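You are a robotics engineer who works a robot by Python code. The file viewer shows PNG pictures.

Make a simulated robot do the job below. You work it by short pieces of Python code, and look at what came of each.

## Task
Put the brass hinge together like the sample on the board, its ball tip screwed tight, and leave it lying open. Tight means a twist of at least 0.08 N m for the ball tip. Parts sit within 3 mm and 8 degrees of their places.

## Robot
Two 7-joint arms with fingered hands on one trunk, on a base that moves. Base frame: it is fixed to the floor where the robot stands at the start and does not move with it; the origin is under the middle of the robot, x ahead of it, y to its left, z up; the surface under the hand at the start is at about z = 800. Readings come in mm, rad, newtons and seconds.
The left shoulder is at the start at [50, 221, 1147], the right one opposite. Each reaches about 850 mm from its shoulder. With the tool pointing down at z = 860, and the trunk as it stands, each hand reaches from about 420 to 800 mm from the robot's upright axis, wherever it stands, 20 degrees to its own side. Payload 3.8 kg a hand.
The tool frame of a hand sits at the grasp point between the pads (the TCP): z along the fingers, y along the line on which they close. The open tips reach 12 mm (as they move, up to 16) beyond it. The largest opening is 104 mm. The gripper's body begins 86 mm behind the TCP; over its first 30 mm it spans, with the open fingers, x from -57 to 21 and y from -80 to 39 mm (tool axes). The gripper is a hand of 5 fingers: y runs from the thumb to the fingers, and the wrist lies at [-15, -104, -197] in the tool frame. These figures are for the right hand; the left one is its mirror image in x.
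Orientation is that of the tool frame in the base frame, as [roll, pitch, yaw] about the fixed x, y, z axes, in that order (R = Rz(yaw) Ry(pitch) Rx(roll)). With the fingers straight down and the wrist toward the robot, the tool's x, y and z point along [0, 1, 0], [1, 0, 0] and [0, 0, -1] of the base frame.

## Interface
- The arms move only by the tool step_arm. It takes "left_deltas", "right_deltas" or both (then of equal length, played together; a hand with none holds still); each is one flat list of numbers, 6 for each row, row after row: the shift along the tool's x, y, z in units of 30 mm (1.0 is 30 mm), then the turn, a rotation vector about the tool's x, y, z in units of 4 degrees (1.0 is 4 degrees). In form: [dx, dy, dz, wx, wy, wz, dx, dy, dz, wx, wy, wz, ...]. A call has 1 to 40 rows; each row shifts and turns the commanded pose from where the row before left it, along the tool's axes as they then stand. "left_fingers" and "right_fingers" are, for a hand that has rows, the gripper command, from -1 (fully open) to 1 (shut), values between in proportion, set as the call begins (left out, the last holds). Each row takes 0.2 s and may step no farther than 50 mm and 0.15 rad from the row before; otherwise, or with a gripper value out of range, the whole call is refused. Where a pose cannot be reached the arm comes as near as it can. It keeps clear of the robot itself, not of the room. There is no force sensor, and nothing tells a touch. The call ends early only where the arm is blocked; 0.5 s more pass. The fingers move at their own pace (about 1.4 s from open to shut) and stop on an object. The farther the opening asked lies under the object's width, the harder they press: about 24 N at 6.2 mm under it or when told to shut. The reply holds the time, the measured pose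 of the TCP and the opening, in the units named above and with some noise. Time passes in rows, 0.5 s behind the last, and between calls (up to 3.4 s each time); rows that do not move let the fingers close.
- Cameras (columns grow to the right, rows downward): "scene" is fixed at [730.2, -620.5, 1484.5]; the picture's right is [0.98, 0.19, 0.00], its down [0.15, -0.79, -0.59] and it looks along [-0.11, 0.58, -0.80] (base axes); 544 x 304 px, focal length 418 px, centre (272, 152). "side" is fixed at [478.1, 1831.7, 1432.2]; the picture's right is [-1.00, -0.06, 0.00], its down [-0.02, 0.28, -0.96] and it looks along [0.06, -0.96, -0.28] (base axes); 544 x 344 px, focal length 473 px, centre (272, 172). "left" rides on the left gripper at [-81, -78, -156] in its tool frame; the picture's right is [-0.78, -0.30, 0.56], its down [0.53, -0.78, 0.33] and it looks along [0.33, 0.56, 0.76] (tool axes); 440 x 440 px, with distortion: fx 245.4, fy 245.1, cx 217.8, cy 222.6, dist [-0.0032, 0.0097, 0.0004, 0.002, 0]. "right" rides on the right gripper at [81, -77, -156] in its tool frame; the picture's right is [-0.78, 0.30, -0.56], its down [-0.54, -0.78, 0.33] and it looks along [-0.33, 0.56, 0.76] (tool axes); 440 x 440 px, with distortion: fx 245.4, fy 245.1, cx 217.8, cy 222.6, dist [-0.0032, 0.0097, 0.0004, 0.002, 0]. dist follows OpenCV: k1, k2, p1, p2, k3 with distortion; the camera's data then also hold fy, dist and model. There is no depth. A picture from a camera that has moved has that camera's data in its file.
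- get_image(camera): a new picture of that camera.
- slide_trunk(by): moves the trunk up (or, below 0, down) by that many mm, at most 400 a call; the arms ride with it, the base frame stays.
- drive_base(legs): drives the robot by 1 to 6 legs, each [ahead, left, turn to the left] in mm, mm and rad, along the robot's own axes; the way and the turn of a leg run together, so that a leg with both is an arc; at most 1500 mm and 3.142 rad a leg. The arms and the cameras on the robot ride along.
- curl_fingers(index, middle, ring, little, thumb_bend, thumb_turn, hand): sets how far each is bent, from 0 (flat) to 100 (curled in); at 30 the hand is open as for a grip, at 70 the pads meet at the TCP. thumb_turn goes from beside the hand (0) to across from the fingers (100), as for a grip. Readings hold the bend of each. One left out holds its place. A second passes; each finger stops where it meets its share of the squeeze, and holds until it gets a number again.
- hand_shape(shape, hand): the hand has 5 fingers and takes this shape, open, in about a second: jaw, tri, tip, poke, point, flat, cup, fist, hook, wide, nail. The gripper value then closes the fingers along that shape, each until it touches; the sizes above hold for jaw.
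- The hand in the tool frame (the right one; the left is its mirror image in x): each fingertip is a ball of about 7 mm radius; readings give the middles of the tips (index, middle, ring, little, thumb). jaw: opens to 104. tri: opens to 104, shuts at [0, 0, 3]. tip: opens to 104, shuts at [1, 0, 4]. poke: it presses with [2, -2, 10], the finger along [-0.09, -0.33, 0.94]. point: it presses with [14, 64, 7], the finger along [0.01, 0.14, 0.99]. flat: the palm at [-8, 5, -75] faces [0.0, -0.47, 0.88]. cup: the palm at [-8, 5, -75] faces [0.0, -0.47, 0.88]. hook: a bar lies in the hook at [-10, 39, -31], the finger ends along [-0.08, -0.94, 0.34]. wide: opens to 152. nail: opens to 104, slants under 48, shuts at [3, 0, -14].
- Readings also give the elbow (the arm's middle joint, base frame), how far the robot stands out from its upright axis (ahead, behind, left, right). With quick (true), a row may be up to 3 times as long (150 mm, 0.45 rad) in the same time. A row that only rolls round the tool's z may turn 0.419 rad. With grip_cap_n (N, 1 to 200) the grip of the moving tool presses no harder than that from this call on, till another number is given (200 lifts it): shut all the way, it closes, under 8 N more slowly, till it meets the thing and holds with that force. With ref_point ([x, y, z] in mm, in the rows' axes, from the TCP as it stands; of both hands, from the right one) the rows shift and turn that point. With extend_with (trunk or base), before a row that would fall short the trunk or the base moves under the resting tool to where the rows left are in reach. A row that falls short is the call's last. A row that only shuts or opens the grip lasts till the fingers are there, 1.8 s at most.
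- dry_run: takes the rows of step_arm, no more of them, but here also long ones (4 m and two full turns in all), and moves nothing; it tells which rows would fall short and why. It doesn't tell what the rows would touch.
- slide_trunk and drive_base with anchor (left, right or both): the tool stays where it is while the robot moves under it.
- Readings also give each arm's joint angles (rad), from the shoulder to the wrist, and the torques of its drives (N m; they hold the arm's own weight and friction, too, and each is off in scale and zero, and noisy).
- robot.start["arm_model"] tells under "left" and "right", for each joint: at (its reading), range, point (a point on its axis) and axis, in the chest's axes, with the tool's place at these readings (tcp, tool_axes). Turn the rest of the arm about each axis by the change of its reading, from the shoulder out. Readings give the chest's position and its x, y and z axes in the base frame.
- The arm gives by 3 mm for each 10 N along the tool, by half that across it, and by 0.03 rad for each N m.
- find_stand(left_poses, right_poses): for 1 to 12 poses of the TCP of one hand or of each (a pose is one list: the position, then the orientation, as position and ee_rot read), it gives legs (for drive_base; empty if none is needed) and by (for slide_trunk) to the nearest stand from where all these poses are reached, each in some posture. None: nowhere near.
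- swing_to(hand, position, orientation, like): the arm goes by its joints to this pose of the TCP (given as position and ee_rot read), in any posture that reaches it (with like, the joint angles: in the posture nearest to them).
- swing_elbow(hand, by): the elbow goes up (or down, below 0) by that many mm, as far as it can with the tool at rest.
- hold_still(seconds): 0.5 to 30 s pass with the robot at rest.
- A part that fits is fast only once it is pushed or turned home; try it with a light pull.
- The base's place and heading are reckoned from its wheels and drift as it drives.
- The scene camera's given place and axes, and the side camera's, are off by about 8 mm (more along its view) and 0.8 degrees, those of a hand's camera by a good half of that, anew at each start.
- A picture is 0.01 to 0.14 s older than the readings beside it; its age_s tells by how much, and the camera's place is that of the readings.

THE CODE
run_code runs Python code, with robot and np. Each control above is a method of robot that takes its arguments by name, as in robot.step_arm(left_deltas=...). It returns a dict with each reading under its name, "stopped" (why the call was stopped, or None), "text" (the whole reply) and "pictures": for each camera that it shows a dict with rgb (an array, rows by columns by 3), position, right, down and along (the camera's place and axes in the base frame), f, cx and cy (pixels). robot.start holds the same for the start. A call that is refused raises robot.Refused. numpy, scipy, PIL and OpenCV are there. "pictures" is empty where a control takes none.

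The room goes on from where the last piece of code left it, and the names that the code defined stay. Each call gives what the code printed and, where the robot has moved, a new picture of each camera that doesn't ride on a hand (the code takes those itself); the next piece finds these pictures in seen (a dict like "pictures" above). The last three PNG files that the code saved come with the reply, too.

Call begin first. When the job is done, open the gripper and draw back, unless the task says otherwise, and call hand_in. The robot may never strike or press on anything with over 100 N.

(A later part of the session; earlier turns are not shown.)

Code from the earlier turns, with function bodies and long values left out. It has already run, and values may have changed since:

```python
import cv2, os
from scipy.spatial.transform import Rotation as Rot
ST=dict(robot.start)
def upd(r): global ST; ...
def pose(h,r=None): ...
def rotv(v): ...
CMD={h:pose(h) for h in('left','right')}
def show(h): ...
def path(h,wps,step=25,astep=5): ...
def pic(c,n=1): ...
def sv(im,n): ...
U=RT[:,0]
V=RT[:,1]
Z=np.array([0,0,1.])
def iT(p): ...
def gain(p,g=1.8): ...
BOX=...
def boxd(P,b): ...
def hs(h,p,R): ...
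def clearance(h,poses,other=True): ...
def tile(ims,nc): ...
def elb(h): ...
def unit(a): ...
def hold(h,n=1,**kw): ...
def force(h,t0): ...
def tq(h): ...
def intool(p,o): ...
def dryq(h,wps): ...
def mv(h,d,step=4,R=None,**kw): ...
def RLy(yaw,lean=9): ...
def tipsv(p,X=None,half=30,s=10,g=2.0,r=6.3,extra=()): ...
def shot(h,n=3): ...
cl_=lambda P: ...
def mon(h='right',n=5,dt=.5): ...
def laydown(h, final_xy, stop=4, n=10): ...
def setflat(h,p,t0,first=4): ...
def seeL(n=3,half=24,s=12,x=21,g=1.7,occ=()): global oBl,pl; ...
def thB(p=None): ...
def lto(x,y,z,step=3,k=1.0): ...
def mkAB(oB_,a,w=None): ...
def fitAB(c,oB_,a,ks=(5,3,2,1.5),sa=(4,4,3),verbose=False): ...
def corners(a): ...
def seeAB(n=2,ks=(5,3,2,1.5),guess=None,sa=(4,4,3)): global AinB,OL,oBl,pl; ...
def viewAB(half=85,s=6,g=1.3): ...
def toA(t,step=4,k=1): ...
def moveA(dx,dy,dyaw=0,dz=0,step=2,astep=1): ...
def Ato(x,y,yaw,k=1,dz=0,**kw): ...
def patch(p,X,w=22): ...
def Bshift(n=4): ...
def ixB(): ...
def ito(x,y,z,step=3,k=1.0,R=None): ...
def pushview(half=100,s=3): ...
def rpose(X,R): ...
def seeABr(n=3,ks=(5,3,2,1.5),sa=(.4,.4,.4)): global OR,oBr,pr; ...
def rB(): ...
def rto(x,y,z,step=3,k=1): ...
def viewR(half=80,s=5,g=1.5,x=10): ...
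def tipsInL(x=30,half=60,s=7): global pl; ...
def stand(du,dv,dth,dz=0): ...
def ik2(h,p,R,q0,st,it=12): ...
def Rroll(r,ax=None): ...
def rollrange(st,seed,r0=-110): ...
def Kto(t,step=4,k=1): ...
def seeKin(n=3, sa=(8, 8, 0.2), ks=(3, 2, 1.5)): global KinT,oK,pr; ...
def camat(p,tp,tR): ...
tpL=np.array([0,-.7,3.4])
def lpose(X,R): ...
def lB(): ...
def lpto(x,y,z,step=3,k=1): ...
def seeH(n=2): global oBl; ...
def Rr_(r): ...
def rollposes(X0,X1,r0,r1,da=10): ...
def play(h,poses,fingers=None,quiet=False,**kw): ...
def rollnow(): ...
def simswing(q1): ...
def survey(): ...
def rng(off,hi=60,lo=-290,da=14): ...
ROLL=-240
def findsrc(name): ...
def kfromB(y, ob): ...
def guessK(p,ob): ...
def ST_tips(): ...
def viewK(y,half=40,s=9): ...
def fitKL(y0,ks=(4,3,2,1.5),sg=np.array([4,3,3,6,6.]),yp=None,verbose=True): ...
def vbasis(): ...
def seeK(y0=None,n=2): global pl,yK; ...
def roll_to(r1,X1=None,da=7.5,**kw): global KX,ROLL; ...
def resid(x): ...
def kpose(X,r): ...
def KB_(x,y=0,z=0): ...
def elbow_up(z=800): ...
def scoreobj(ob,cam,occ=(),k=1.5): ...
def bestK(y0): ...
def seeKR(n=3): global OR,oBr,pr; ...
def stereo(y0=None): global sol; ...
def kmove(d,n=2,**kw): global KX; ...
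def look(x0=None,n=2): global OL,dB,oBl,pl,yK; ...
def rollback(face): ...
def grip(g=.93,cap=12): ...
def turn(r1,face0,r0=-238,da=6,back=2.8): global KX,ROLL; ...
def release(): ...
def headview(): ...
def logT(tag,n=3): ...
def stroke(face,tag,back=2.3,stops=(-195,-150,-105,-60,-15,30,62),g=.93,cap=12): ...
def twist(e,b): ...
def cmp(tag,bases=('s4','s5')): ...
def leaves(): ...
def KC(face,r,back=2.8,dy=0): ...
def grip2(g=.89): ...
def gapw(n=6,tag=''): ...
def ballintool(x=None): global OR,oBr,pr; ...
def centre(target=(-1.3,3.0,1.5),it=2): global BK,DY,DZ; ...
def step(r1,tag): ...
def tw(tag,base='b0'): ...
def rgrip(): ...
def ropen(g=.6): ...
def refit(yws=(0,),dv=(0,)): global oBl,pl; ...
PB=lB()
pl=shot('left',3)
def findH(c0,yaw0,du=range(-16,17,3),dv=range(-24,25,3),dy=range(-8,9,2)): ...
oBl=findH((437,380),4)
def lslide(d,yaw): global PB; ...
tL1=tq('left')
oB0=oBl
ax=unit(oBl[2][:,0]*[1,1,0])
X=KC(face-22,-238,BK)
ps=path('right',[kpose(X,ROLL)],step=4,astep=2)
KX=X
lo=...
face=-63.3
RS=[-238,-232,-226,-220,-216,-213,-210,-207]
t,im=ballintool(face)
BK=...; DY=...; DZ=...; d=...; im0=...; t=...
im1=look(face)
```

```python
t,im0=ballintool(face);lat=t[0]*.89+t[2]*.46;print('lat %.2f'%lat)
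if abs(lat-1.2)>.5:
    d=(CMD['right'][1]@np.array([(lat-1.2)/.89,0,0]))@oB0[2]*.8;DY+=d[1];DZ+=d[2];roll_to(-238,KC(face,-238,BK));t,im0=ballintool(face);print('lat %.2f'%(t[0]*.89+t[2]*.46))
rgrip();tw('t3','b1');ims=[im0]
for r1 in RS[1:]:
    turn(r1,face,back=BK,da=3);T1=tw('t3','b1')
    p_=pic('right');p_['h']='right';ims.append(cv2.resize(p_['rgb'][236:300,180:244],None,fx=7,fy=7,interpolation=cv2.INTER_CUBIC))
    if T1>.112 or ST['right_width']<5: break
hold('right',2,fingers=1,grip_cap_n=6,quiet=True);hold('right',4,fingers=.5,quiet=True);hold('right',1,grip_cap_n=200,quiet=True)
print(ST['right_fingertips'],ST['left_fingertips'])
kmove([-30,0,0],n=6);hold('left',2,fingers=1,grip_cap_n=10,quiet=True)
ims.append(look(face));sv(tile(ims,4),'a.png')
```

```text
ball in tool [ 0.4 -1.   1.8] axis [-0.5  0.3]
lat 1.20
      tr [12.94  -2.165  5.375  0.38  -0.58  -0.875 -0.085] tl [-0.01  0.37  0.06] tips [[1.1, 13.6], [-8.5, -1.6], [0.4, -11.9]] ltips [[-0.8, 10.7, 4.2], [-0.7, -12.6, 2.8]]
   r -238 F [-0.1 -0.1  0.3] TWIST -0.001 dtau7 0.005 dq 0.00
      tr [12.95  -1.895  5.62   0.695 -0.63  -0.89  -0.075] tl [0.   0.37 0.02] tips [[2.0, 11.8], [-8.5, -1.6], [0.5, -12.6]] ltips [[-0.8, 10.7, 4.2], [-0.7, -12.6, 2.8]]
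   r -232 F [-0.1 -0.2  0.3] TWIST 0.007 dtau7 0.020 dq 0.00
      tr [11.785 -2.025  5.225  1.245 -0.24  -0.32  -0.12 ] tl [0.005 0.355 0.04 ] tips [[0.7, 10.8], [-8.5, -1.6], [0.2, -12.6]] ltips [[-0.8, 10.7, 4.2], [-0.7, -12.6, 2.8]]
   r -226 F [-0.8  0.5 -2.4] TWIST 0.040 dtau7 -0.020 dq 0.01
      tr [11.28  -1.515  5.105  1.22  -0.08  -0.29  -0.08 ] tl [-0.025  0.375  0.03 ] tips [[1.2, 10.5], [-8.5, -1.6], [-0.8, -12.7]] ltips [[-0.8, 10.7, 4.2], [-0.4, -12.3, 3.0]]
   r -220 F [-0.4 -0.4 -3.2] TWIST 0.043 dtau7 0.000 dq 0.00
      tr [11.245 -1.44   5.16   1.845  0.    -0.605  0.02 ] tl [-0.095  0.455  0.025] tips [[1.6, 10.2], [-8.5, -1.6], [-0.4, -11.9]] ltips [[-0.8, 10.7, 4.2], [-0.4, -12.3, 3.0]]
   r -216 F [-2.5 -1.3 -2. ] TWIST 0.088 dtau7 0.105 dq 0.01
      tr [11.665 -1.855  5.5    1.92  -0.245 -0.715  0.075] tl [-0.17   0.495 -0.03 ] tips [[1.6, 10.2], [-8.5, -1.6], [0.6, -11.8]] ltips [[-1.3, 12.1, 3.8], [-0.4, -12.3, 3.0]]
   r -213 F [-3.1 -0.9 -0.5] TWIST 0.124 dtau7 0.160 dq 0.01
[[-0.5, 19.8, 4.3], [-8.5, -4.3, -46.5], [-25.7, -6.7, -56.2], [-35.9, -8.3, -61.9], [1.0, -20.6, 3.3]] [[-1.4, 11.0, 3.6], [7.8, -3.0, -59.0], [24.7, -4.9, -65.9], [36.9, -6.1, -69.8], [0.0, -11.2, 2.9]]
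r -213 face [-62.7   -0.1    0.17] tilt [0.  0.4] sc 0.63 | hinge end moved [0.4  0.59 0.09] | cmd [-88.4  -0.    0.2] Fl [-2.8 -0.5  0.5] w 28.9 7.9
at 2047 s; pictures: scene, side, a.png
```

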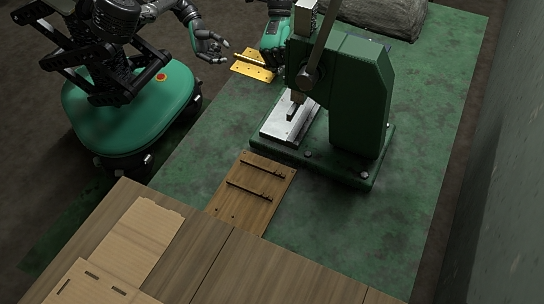

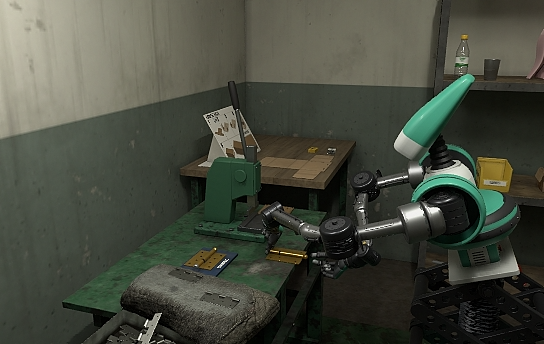

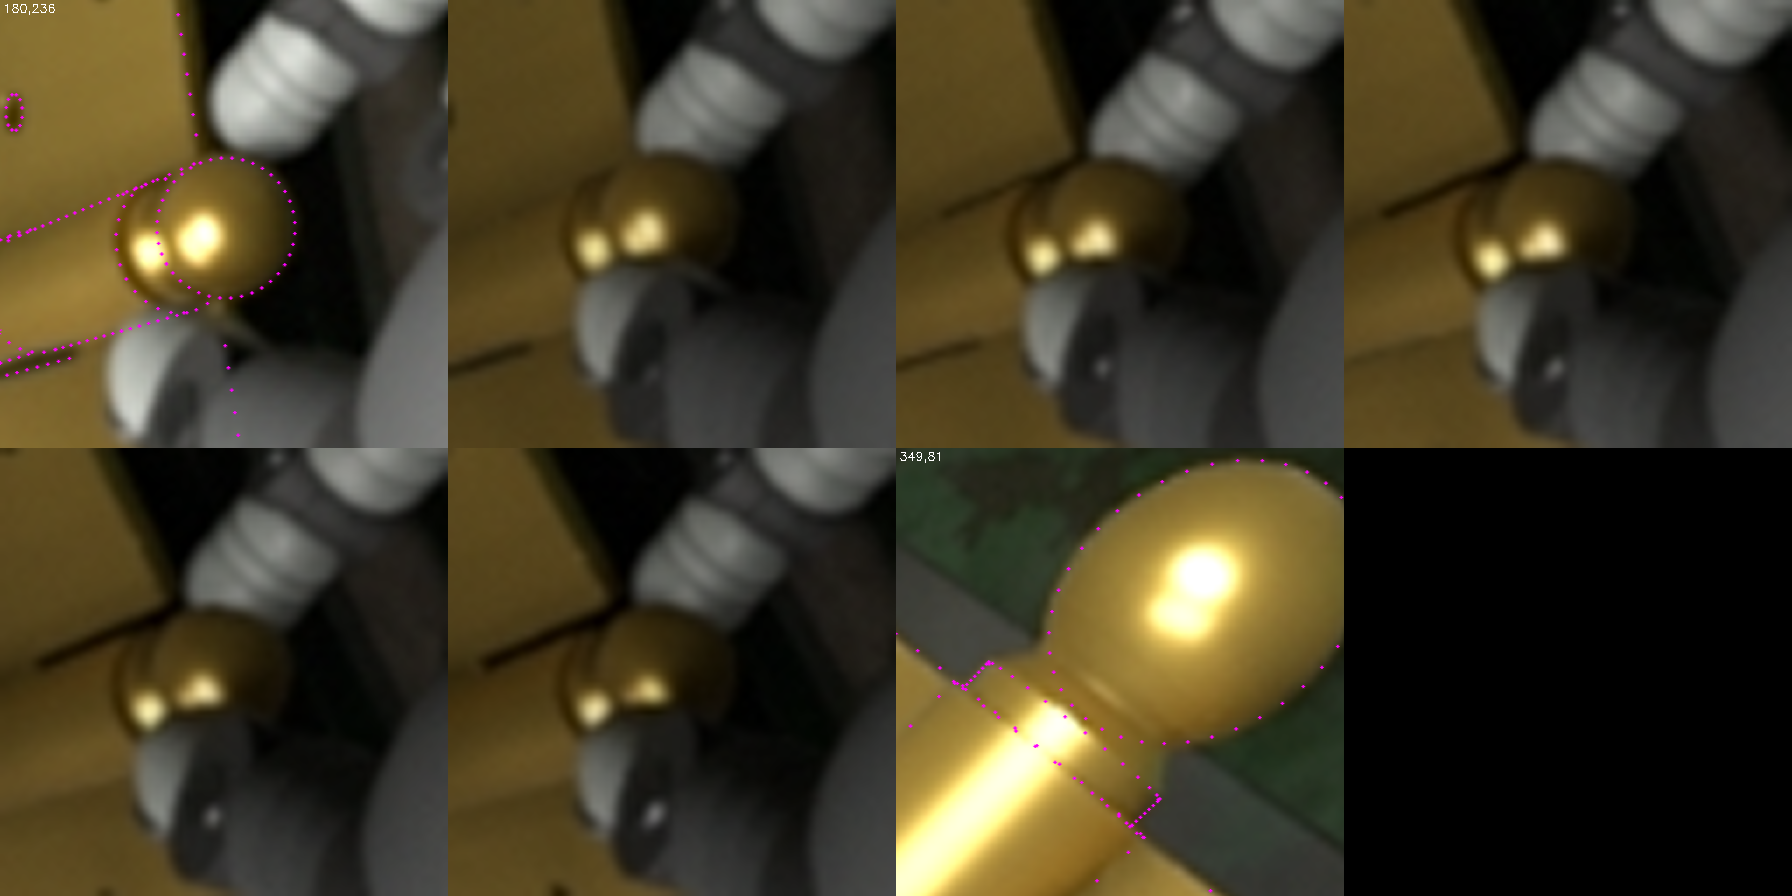

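```python
mv('left',Z*2,step=1);seeAB(n=2,sa=(.3,.3,.3));print(lB().round(1))
p,R=CMD['left']
for d in (U*45,U*45+V*15,U*45+V*25):
    print([(n,round(float((boxd(iT(hs('left',p+d,R)[0]),b)-hs('left',p+d,R)[1]).min()),1)) for n,b in BOX.items() if n!='green' and (boxd(iT(hs('left',p+d,R)[0]),b)-hs('left',p+d,R)[1]).min()<80],dryq('left',[(p+d,R)]))
def lpull(d):
    global PB
    PB=lB();mv('left',d,step=1.5);refit(np.arange(-2,4,1.))
lpull(U*10+V*2)
sv(tile([viewAB(180,2),tipsv(pl,oBl[1]+oBl[2]@np.array([66,0,0]),half=36,s=10,g=2.2)],2),'a.png')
```

```text
B p [438.97 381.83 676.01] yaw 0.08 pitch 0.10 roll -0.25
  A in B [-0.52 -0.23  0.31] washer [23.72 -0.19] | lead corners: washer end [20.04  7.83] B2 end [-27.01   7.58]
  tcp in A [67.8 -1.4  6.1] tips [[67.8, -11.2, 1.6], [55.2, 1.7, 64.2], [69.3, 13.8, 1.8]] w 7.3
[68.5 -0.6  2.9]
[('pbase', 34.4), ('anvil', 40.4), ('ram', 65.8)] ok
[('pbase', 46.4), ('anvil', 53.7), ('ram', 80.0)] ok
[('pbase', 55.1), ('anvil', 62.9)] ok
  B p [447.18 382.46 677.08] yaw 1.11 pitch 0.15 roll -0.28
  A in B [-0.7  -0.39 -0.22] washer [23.77 -0.22] | lead corners: washer end [19.93  7.48] B2 end [-27.12   7.66]
  tcp in A [68.6 -1.8  5.7] tips [[68.5, -11.5, 1.2], [56.1, 1.5, 63.9], [69.4, 12.8, 2.1]] w 8.5
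(0.2954299259634357, np.float64(1.0)) [69.1 -1.8  2.5]
at 2051 s; pictures: scene, side, a.png
```

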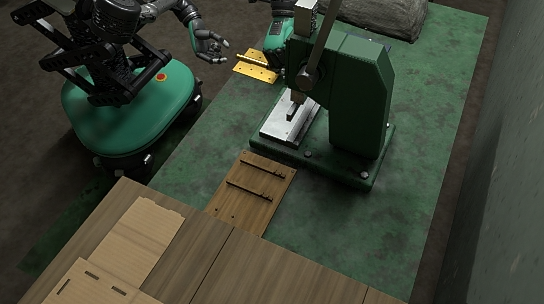

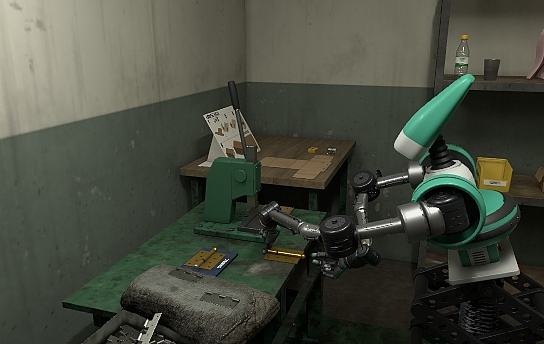

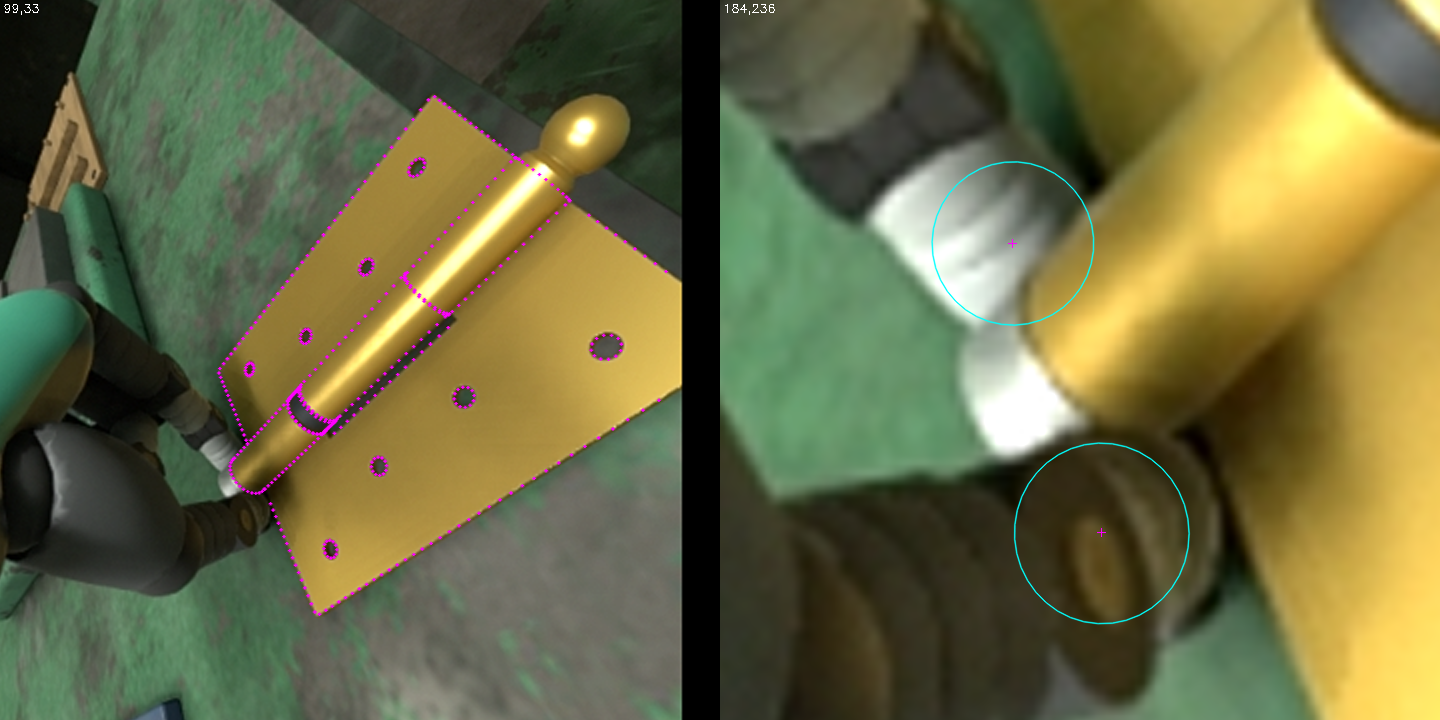

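```python
def repinch(x=66.5):
    hold('left',2,fingers=1,grip_cap_n=3,quiet=True);hold('left',3,fingers=0.55,quiet=True);hold('left',1,grip_cap_n=200,quiet=True)
    mv('left',Z*3,step=1.5);seeAB(n=2,ks=(6,4,3,2,1.5),sa=(.3,.3,.3));t0=tq('left')
    lpto(x,0,4,step=2);seeAB(n=2,ks=(6,4,3,2,1.5),sa=(.3,.3,.3));lpto(x,0,1.5,step=1.2)
    hold('left',1,fingers=1,grip_cap_n=5,quiet=True);hold('left',3,quiet=True);hold('left',2,fingers=1,grip_cap_n=9,quiet=True);seeAB(n=2,sa=(.3,.3,.3));print(lB().round(1),force('left',t0).round(1))
repinch()
for k in range(4):
    lpull(U*10+V*.5)
    if lB()[0]>69.3 or lB()[2]>4.2 or abs(lB()[1])>3 or iT(oBl[1])[0]>483: break
sv(tile([viewAB(180,2),cv2.resize(gain(pl,1.2)['rgb'],(720,720))],2),'a.png')
```

```text
B p [447.02 382.42 677.23] yaw 0.22 pitch 0.11 roll -0.23
  A in B [-0.47 -0.13  0.  ] washer [23.67 -0.01] | lead corners: washer end [20.13  7.82] B2 end [-26.92   7.81]
  tcp in A [69.   0.3  7.2] tips [[68.8, -18.5, 3.6], [61.3, 4.2, 54.3], [70.3, 19.4, 4.1]] w 23.9
  B p [448.57 382.47 676.98] yaw 0.06 pitch -0.04 roll -0.28
  A in B [-0.39 -0.05  0.1 ] washer [23.73 -0.06] | lead corners: washer end [20.2   7.93] B2 end [-26.85   7.85]
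  tcp in A [66.1 -1.2  7.4] tips [[66.0, -19.9, 3.8], [58.3, 2.8, 54.5], [67.4, 17.9, 4.3]] w 23.9
  B p [448.96 382.73 676.63] yaw 0.58 pitch 0.09 roll -0.29
  A in B [-0.47 -0.27 -0.13] washer [23.72 -0.19] | lead corners: washer end [20.15  7.63] B2 end [-26.9    7.74]
  tcp in A [65.2 -1.1  5.6] tips [[65.3, -11.9, 0.6], [53.0, 1.0, 62.7], [67.2, 13.3, 2.8]] w 6.9
[65.9 -0.8  2.4] [-0.1 -0.7  3. ]
  B p [457.6  383.43 676.84] yaw 1.22 pitch 0.09 roll -0.28
  A in B [-0.61 -0.33 -0.49] washer [23.77 -0.25] | lead corners: washer end [20.06  7.44] B2 end [-26.99   7.85]
  tcp in A [66.  -0.8  5.6] tips [[66.1, -11.5, 0.6], [53.9, 1.3, 62.8], [68.0, 13.6, 2.8]] w 6.8
(0.2934835085927842, np.float64(1.0)) [66.6 -1.   2.4]
  B p [466.8  384.35 676.68] yaw 0.85 pitch 0.04 roll -0.24
  A in B [-0.52 -0.35 -0.7 ] washer [23.75 -0.22] | lead corners: washer end [20.18  7.35] B2 end [-26.87   7.93]
  tcp in A [66.2 -0.7  5.7] tips [[66.3, -11.4, 0.7], [54.0, 1.3, 62.9], [68.0, 13.7, 2.9]] w 6.8
(0.32654167453569244, np.float64(-1.0)) [66.8 -1.1  2.5]
  B p [470.18 383.6  677.18] yaw 0.62 pitch 0.00 roll -0.18
  A in B [-0.49 -0.37 -0.76] washer [23.76 -0.4 ] | lead corners: washer end [20.21  7.3 ] B2 end [-26.83   7.93]
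  tcp in A [69.7 -1.1  5.8] tips [[70.8, -10.4, 1.1], [57.7, 0.9, 63.0], [69.0, 13.4, 2.5]] w 8.0
(0.1692310771557525, np.float64(0.0)) [70.4 -1.7  2.6]
at 2070 s; pictures: scene, side, a.png
```

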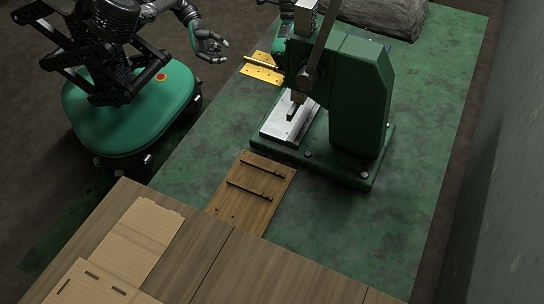

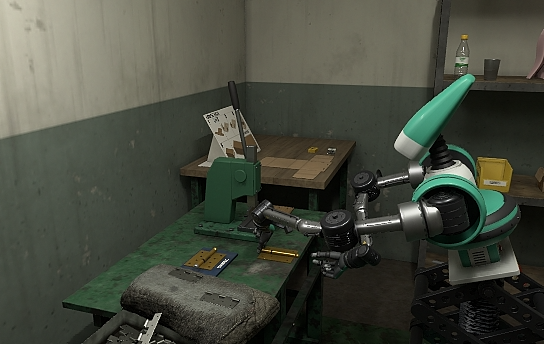

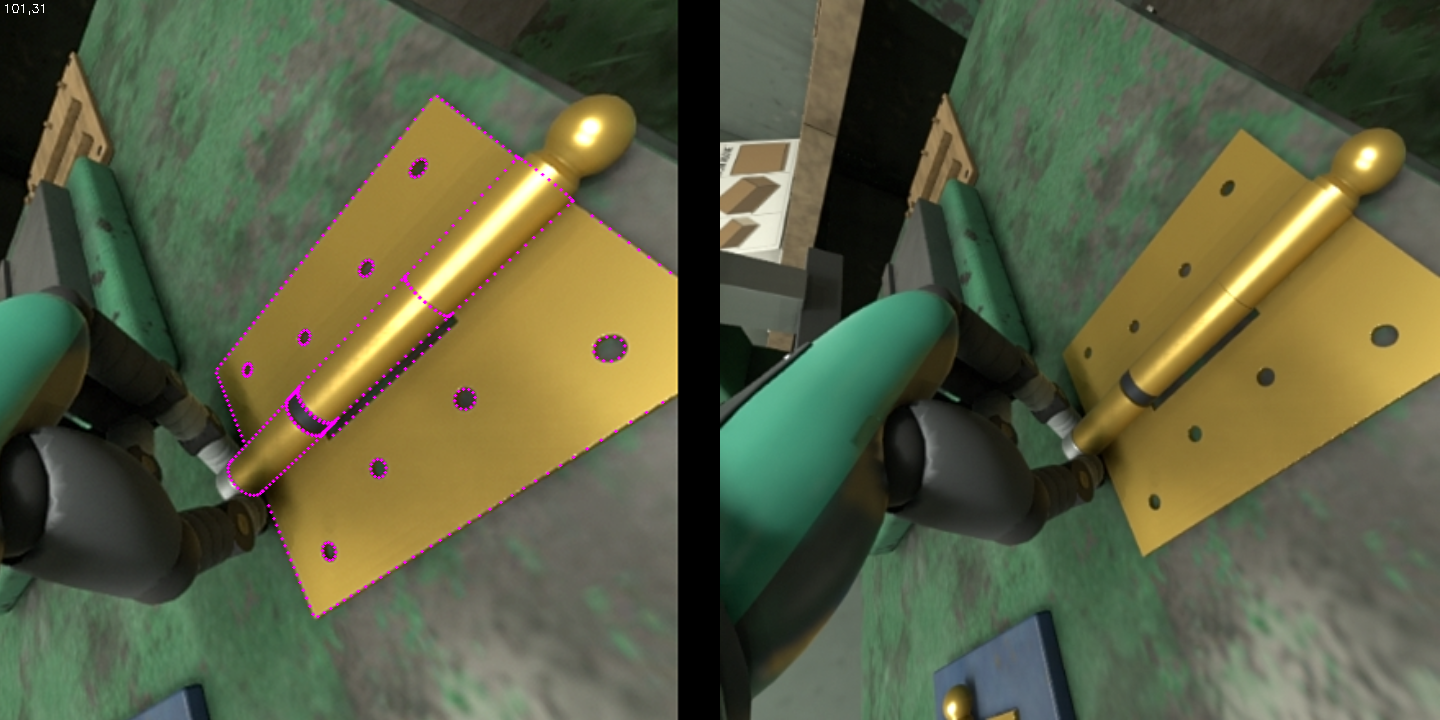

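```python
repinch(66.3);hold('left',2,fingers=1,grip_cap_n=12,quiet=True);t0=tq('left')
for k in range(5):
    u0=iT(oBl[1])[0];lpull(U*4);print('   F',force('left',t0).round(1))
    if lB()[0]>68.8 or lB()[2]>4.2 or abs(lB()[1])>3 or iT(oBl[1])[0]>484: break
sv(tile([viewAB(180,2),cv2.resize(gain(pl,1.2)['rgb'],(720,720))],2),'a.png')
```

```text
B p [469.59 383.81 676.05] yaw 0.79 pitch -0.08 roll -0.15
  A in B [-0.26 -0.13 -0.37] washer [23.69  0.02] | lead corners: washer end [20.39  7.69] B2 end [-26.66   8.  ]
  tcp in A [74.2 -1.5  7.9] tips [[74.6, -20.1, 4.5], [67.3, 2.5, 55.5], [76.1, 18.3, 5.3]] w 22.9
  B p [470.3  384.77 677.12] yaw 0.84 pitch -0.07 roll -0.17
  A in B [-0.21  0.01 -0.21] washer [23.67  0.17] | lead corners: washer end [20.42  7.89] B2 end [-26.63   8.05]
  tcp in A [65.1 -0.3  6.8] tips [[65.4, -18.9, 3.4], [58.2, 3.6, 54.5], [67.0, 19.4, 4.2]] w 22.9
  B p [469.69 383.57 677.14] yaw 0.99 pitch -0.13 roll -0.25
  A in B [-0.13 -0.07 -0.22] washer [23.69  0.  ] | lead corners: washer end [20.5  7.8] B2 end [-26.55   7.98]
  tcp in A [65.1 -0.7  5.5] tips [[66.0, -12.7, 0.8], [54.4, 3.2, 59.1], [67.3, 13.2, 3.5]] w 13.8
[66.2 -0.3  2.3] [ 1.2 -0.7  0.1]
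  B p [469.7  383.85 675.74] yaw 0.73 pitch -0.09 roll -0.15
  A in B [-0.34 -0.   -0.18] washer [23.71  0.01] | lead corners: washer end [20.28  7.88] B2 end [-26.77   8.03]
  tcp in A [67.8 -1.   5.5] tips [[67.1, -11.1, 0.4], [54.9, 1.9, 62.9], [68.4, 13.3, 3.2]] w 12.3
(0.13230887986862072, np.float64(-1.0)) [68.7 -0.5  2.3]
   F [-3.9  0.9  1.1]
  B p [475.12 384.34 678.05] yaw 0.31 pitch -0.05 roll -0.24
  A in B [-0.48 -0.16 -0.65] washer [23.75 -0.11] | lead corners: washer end [20.21  7.56] B2 end [-26.84   8.09]
  tcp in A [68.   0.4  5.4] tips [[67.7, -11.1, 1.2], [55.0, 3.0, 62.9], [68.0, 14.8, 2.6]] w 12.9
(0.17477211219466843, np.float64(1.0)) [68.7  0.1  2.3]
   F [-2.1  0.   0.9]
  B p [479.39 384.46 677.44] yaw 0.01 pitch -0.09 roll -0.20
  A in B [-0.44 -0.1  -0.8 ] washer [23.71 -0.06] | lead corners: washer end [20.27  7.57] B2 end [-26.78   8.22]
  tcp in A [67.8  0.8  5.4] tips [[67.6, -10.7, 1.2], [54.8, 3.3, 62.8], [68.4, 13.7, 4.0]] w 12.3
(0.28680458808166276, np.float64(0.0)) [68.5  0.4  2.2]
   F [-2.1  0.   1.3]
  B p [483.32 384.67 676.3 ] yaw -0.22 pitch -0.06 roll -0.23
  A in B [-0.42 -0.04 -0.9 ] washer [23.74 -0.09] | lead corners: washer end [20.3   7.59] B2 end [-26.75   8.33]
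  tcp in A [68.4  0.8  5.8] tips [[68.3, -10.7, 1.6], [55.3, 3.4, 63.2], [68.7, 13.8, 2.9]] w 11.2
(0.2780125546772177, np.float64(-1.0)) [69.2  0.4  2.6]
   F [-2.3  0.4  3.4]
at 2090 s; pictures: scene, side, a.png
```

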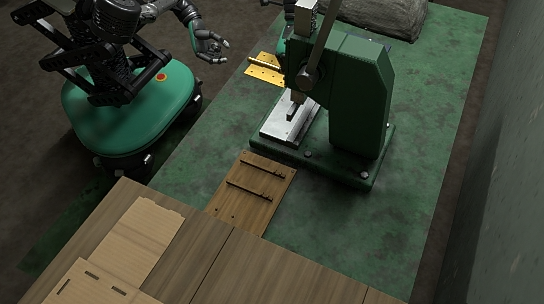

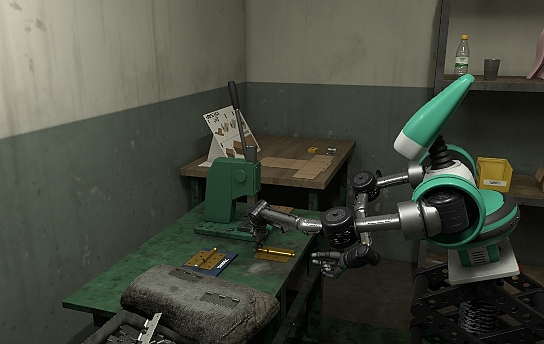

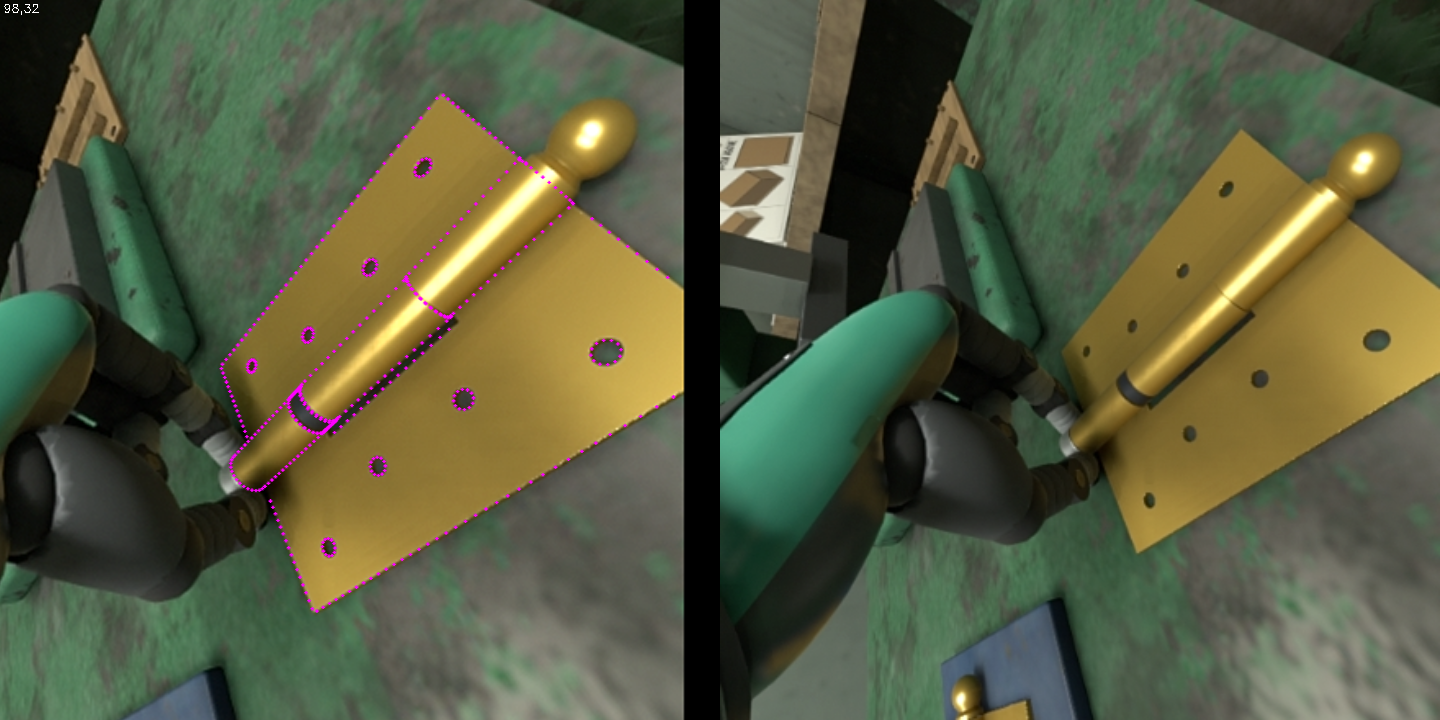

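```python
mv('left',-U*2.2,step=.8)
hold('left',2,fingers=1,grip_cap_n=3,quiet=True);hold('left',3,fingers=0.5,quiet=True);hold('left',1,grip_cap_n=200,quiet=True)
mv('left',Z*20,step=4);mv('left',Z*50+V*20,step=8);elb('left')
pl=shot('left',4);sv(cv2.resize(gain(pl,1.2)['rgb'],None,fx=3,fy=3,interpolation=cv2.INTER_CUBIC),'a.png')
seeAB(n=3,ks=(8,6,4,3,2,1.5),sa=(.4,.4,.4))
```

```text
left shoulder [-79. 617. 983.] elbow [207. 663. 934.] wrist [498. 511. 942.] arm clearance (98.9, 'bag')
  B p [483.51 385.63 676.37] yaw -0.07 pitch -0.06 roll -0.27
  A in B [ 0.14 -0.06 -0.74] washer [23.76 -0.22] | lead corners: washer end [20.84  7.62] B2 end [-26.2    8.23]
  tcp in A [65.  21.3 75. ] tips [[66.4, 1.0, 70.1], [56.1, 25.1, 122.5], [65.6, 41.5, 71.8]] w 26.7
at 2099 s; pictures: scene, side, a.png
```

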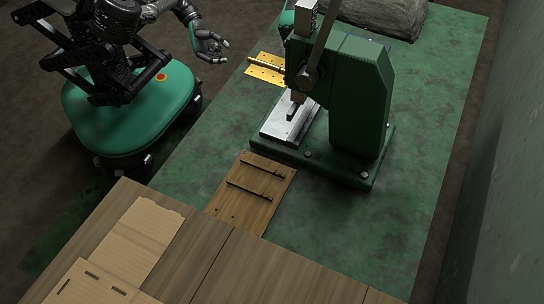

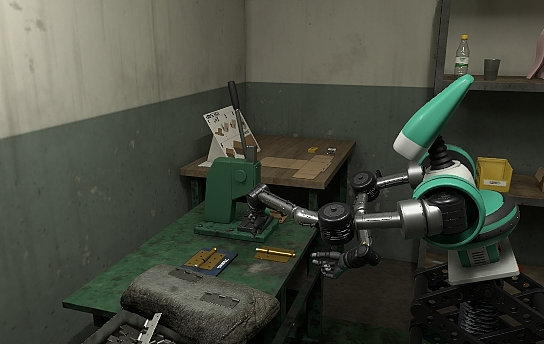

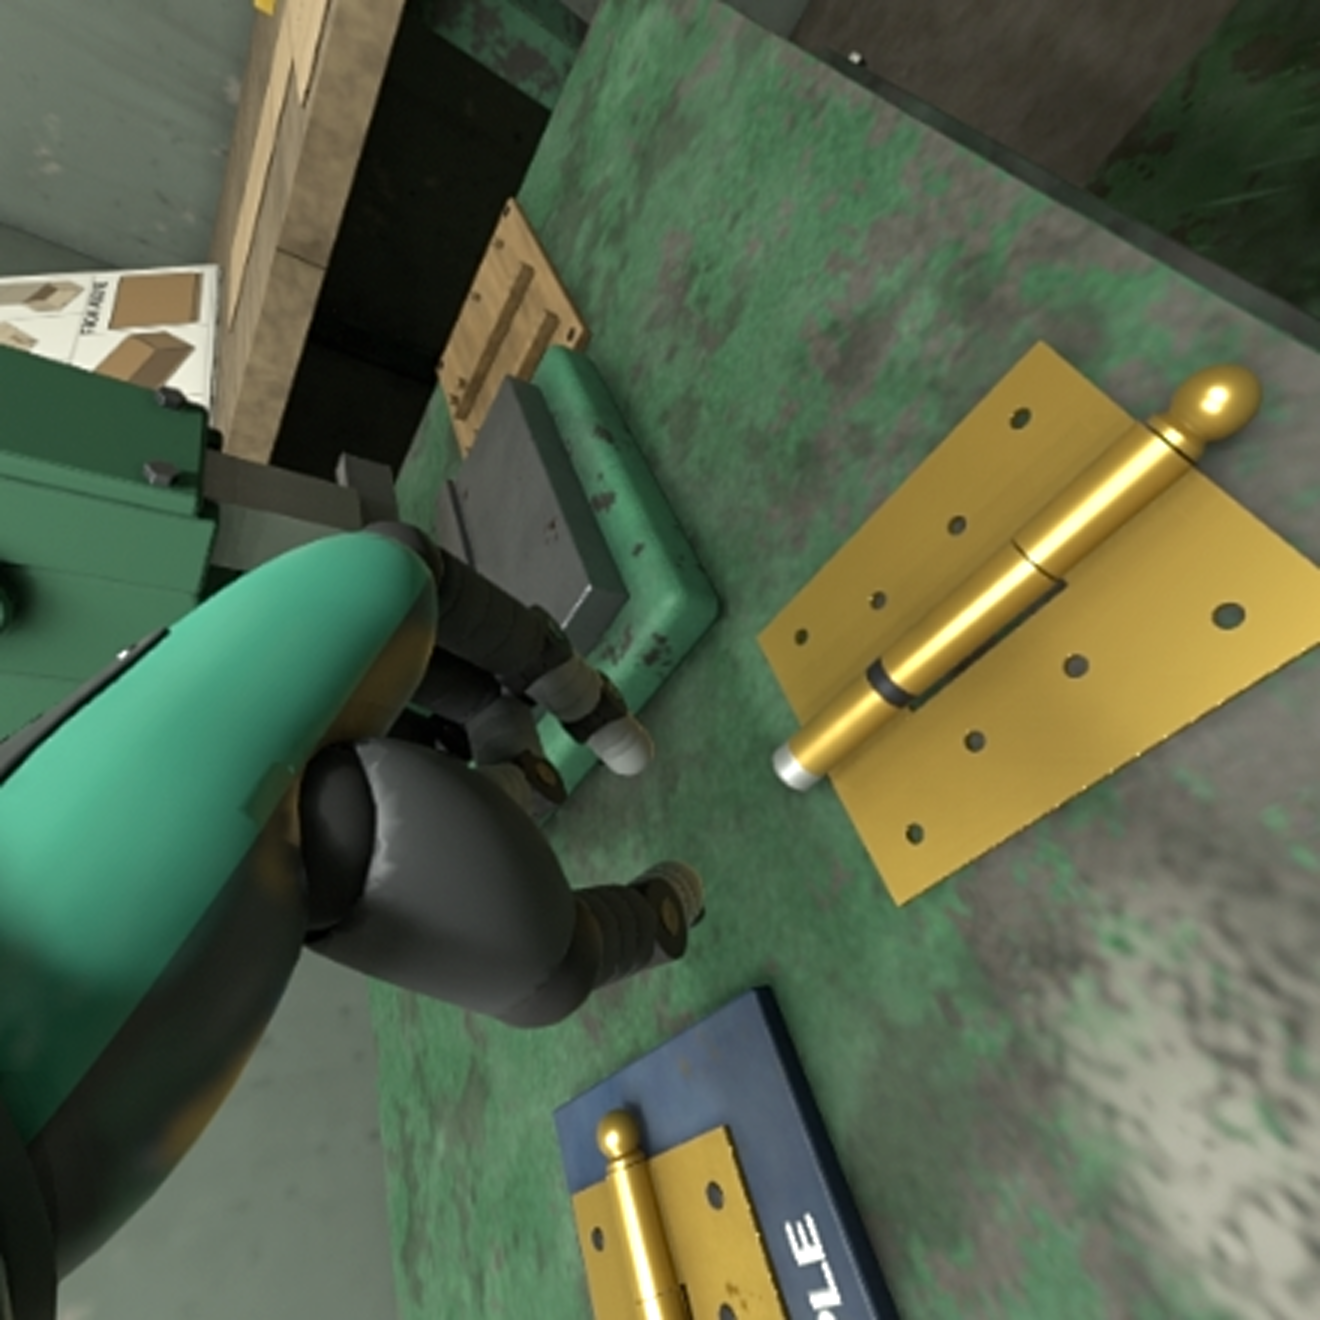

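```python
p,R=CMD['left'];way=[(p+Z*30+V*40,R),(p+Z*30+V*110+U*40,R)]
ps=path('left',way,10,3);print(dryq('left',ps),clearance('left',ps));assert dryq('left',ps)=='ok' and clearance('left',ps)[0]>20
play('left',ps,quiet=True);elb('left')
pl=shot('left',4);sv(cv2.resize(gain(pl,1.2)['rgb'],None,fx=3,fy=3,interpolation=cv2.INTER_CUBIC),'a.png')
```

```text
ok (np.float64(88.2), 'bag', 'sphere', 9, 'row', 13)
left shoulder [-79. 617. 983.] elbow [211. 659. 961.] wrist [538. 620. 971.] arm clearance (120.3, 'bag')
at 2103 s; pictures: scene, side, a.png
```

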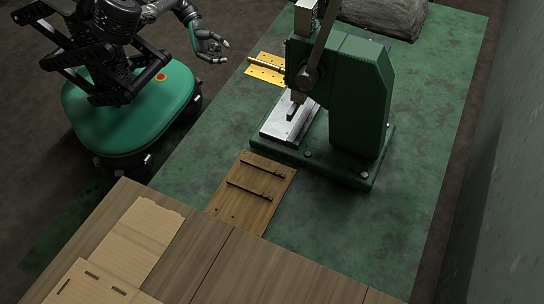

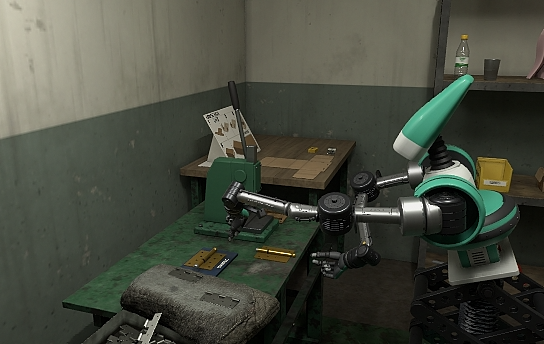

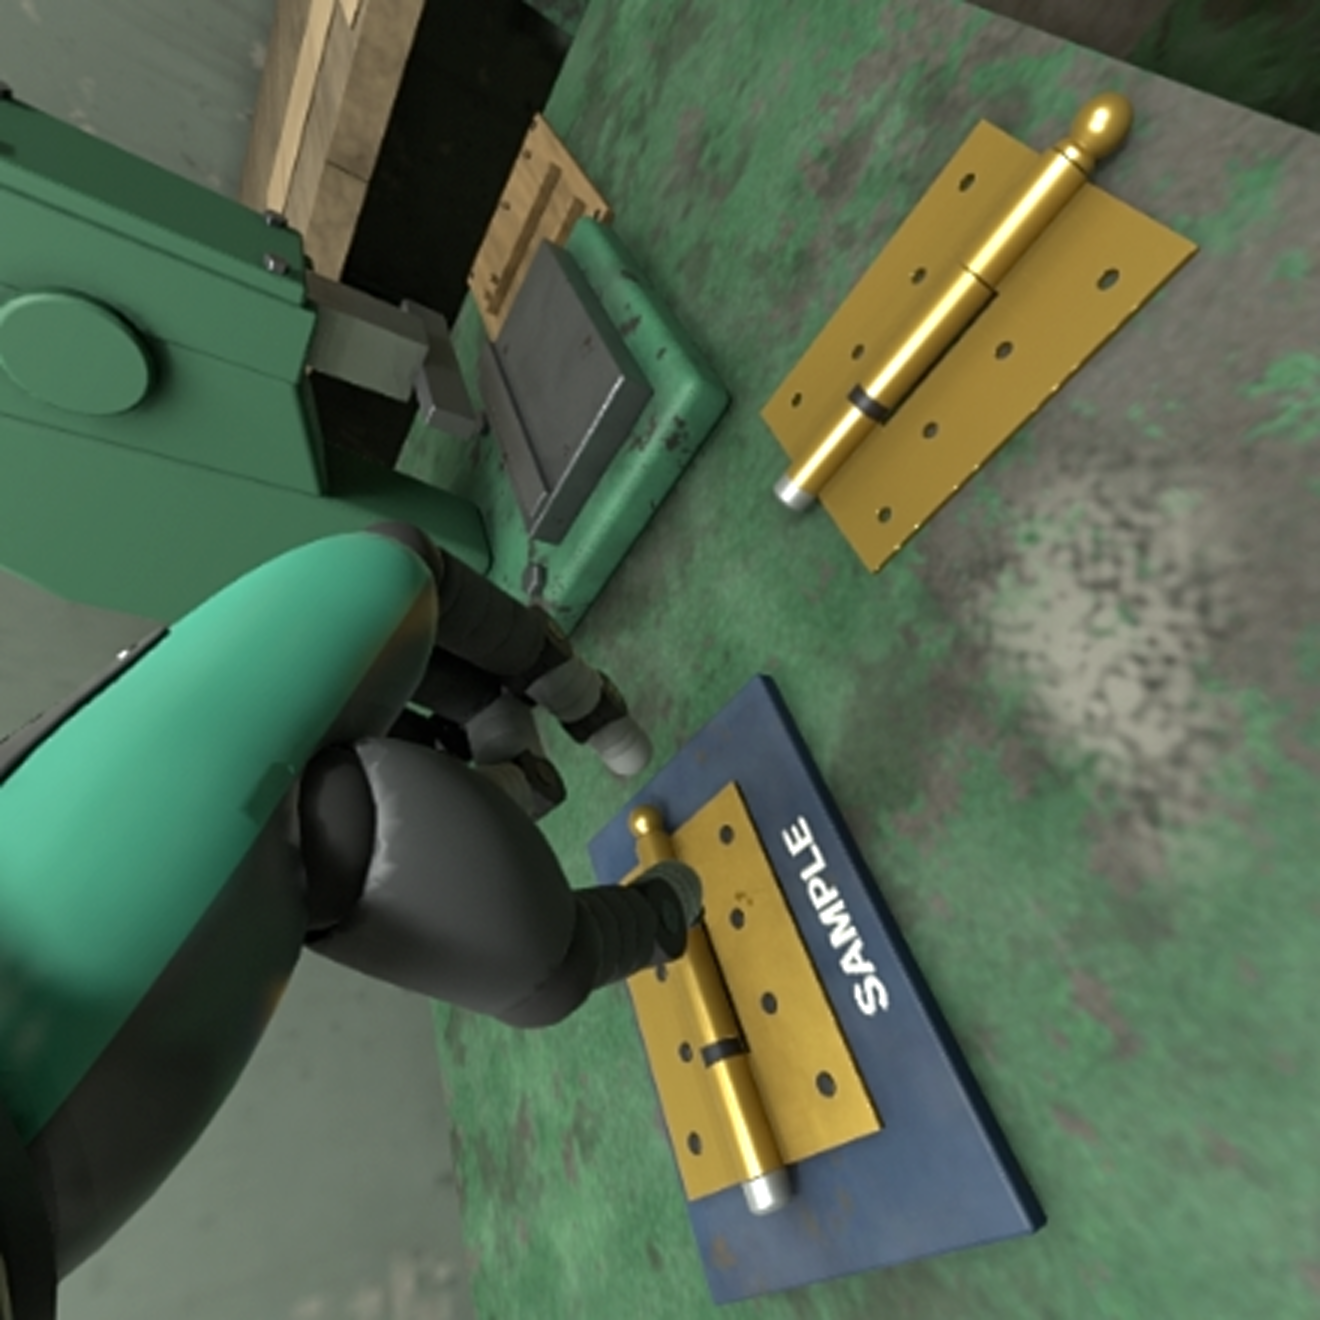

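```python
p,R=CMD['left'];ps=path('left',[(p+Z*60-U*60+V*30,R)],10,3);print(dryq('left',ps),clearance('left',ps));assert dryq('left',ps)=='ok' and clearance('left',ps)[0]>20
play('left',ps,quiet=True,fingers=-1);elb('left')
p,R=CMD['right'];ps=path('right',[(p-U*50-V*70,R)],8,3);print(dryq('right',ps),clearance('right',ps));assert dryq('right',ps)=='ok' and clearance('right',ps)[0]>20
play('right',ps,quiet=True);hold('right',4,fingers=-1,quiet=True);elb('right')
upd(robot.hold_still(seconds=3))
print(iT(pose('left')[0]),iT(pose('right')[0]),ST['left_width'],ST['right_width'])
pl=shot('left',4);ps_=pic('scene',3)
sv(cv2.resize(gain(pl,1.2)['rgb'],None,fx=2,fy=2,interpolation=cv2.INTER_CUBIC),'a.png')
sv(np.vstack([cv2.resize(robot.start['pictures']['scene']['rgb'],None,fx=1.8,fy=1.8,interpolation=cv2.INTER_CUBIC),cv2.resize(ps_['rgb'],None,fx=1.8,fy=1.8,interpolation=cv2.INTER_CUBIC)]),'b.png')
sv(np.vstack([cv2.resize(robot.start['pictures']['side']['rgb'],None,fx=1.8,fy=1.8,interpolation=cv2.INTER_CUBIC),cv2.resize(pic('side',3)['rgb'],None,fx=1.8,fy=1.8,interpolation=cv2.INTER_CUBIC)]),'c.png')
```

```text
ok (np.float64(88.2), 'bag', 'sphere', 9, 'row', 0)
left shoulder [-79. 616. 984.] elbow [175. 761. 964.] wrist [ 477.  649. 1031.] arm clearance (144.2, 'bag')
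ok (np.float64(95.9), 'green', 'sphere', 8, 'row', 0)
right shoulder [-80. 174. 984.] elbow [191. 103. 896.] wrist [ 85. 380. 752.] arm clearance (233.9, 'green')
[527.996 543.991 838.5  ] [283.301 311.229 673.9  ] 91.8 97.0
at 2120 s; pictures: scene, side, a.png, b.png, c.png
```

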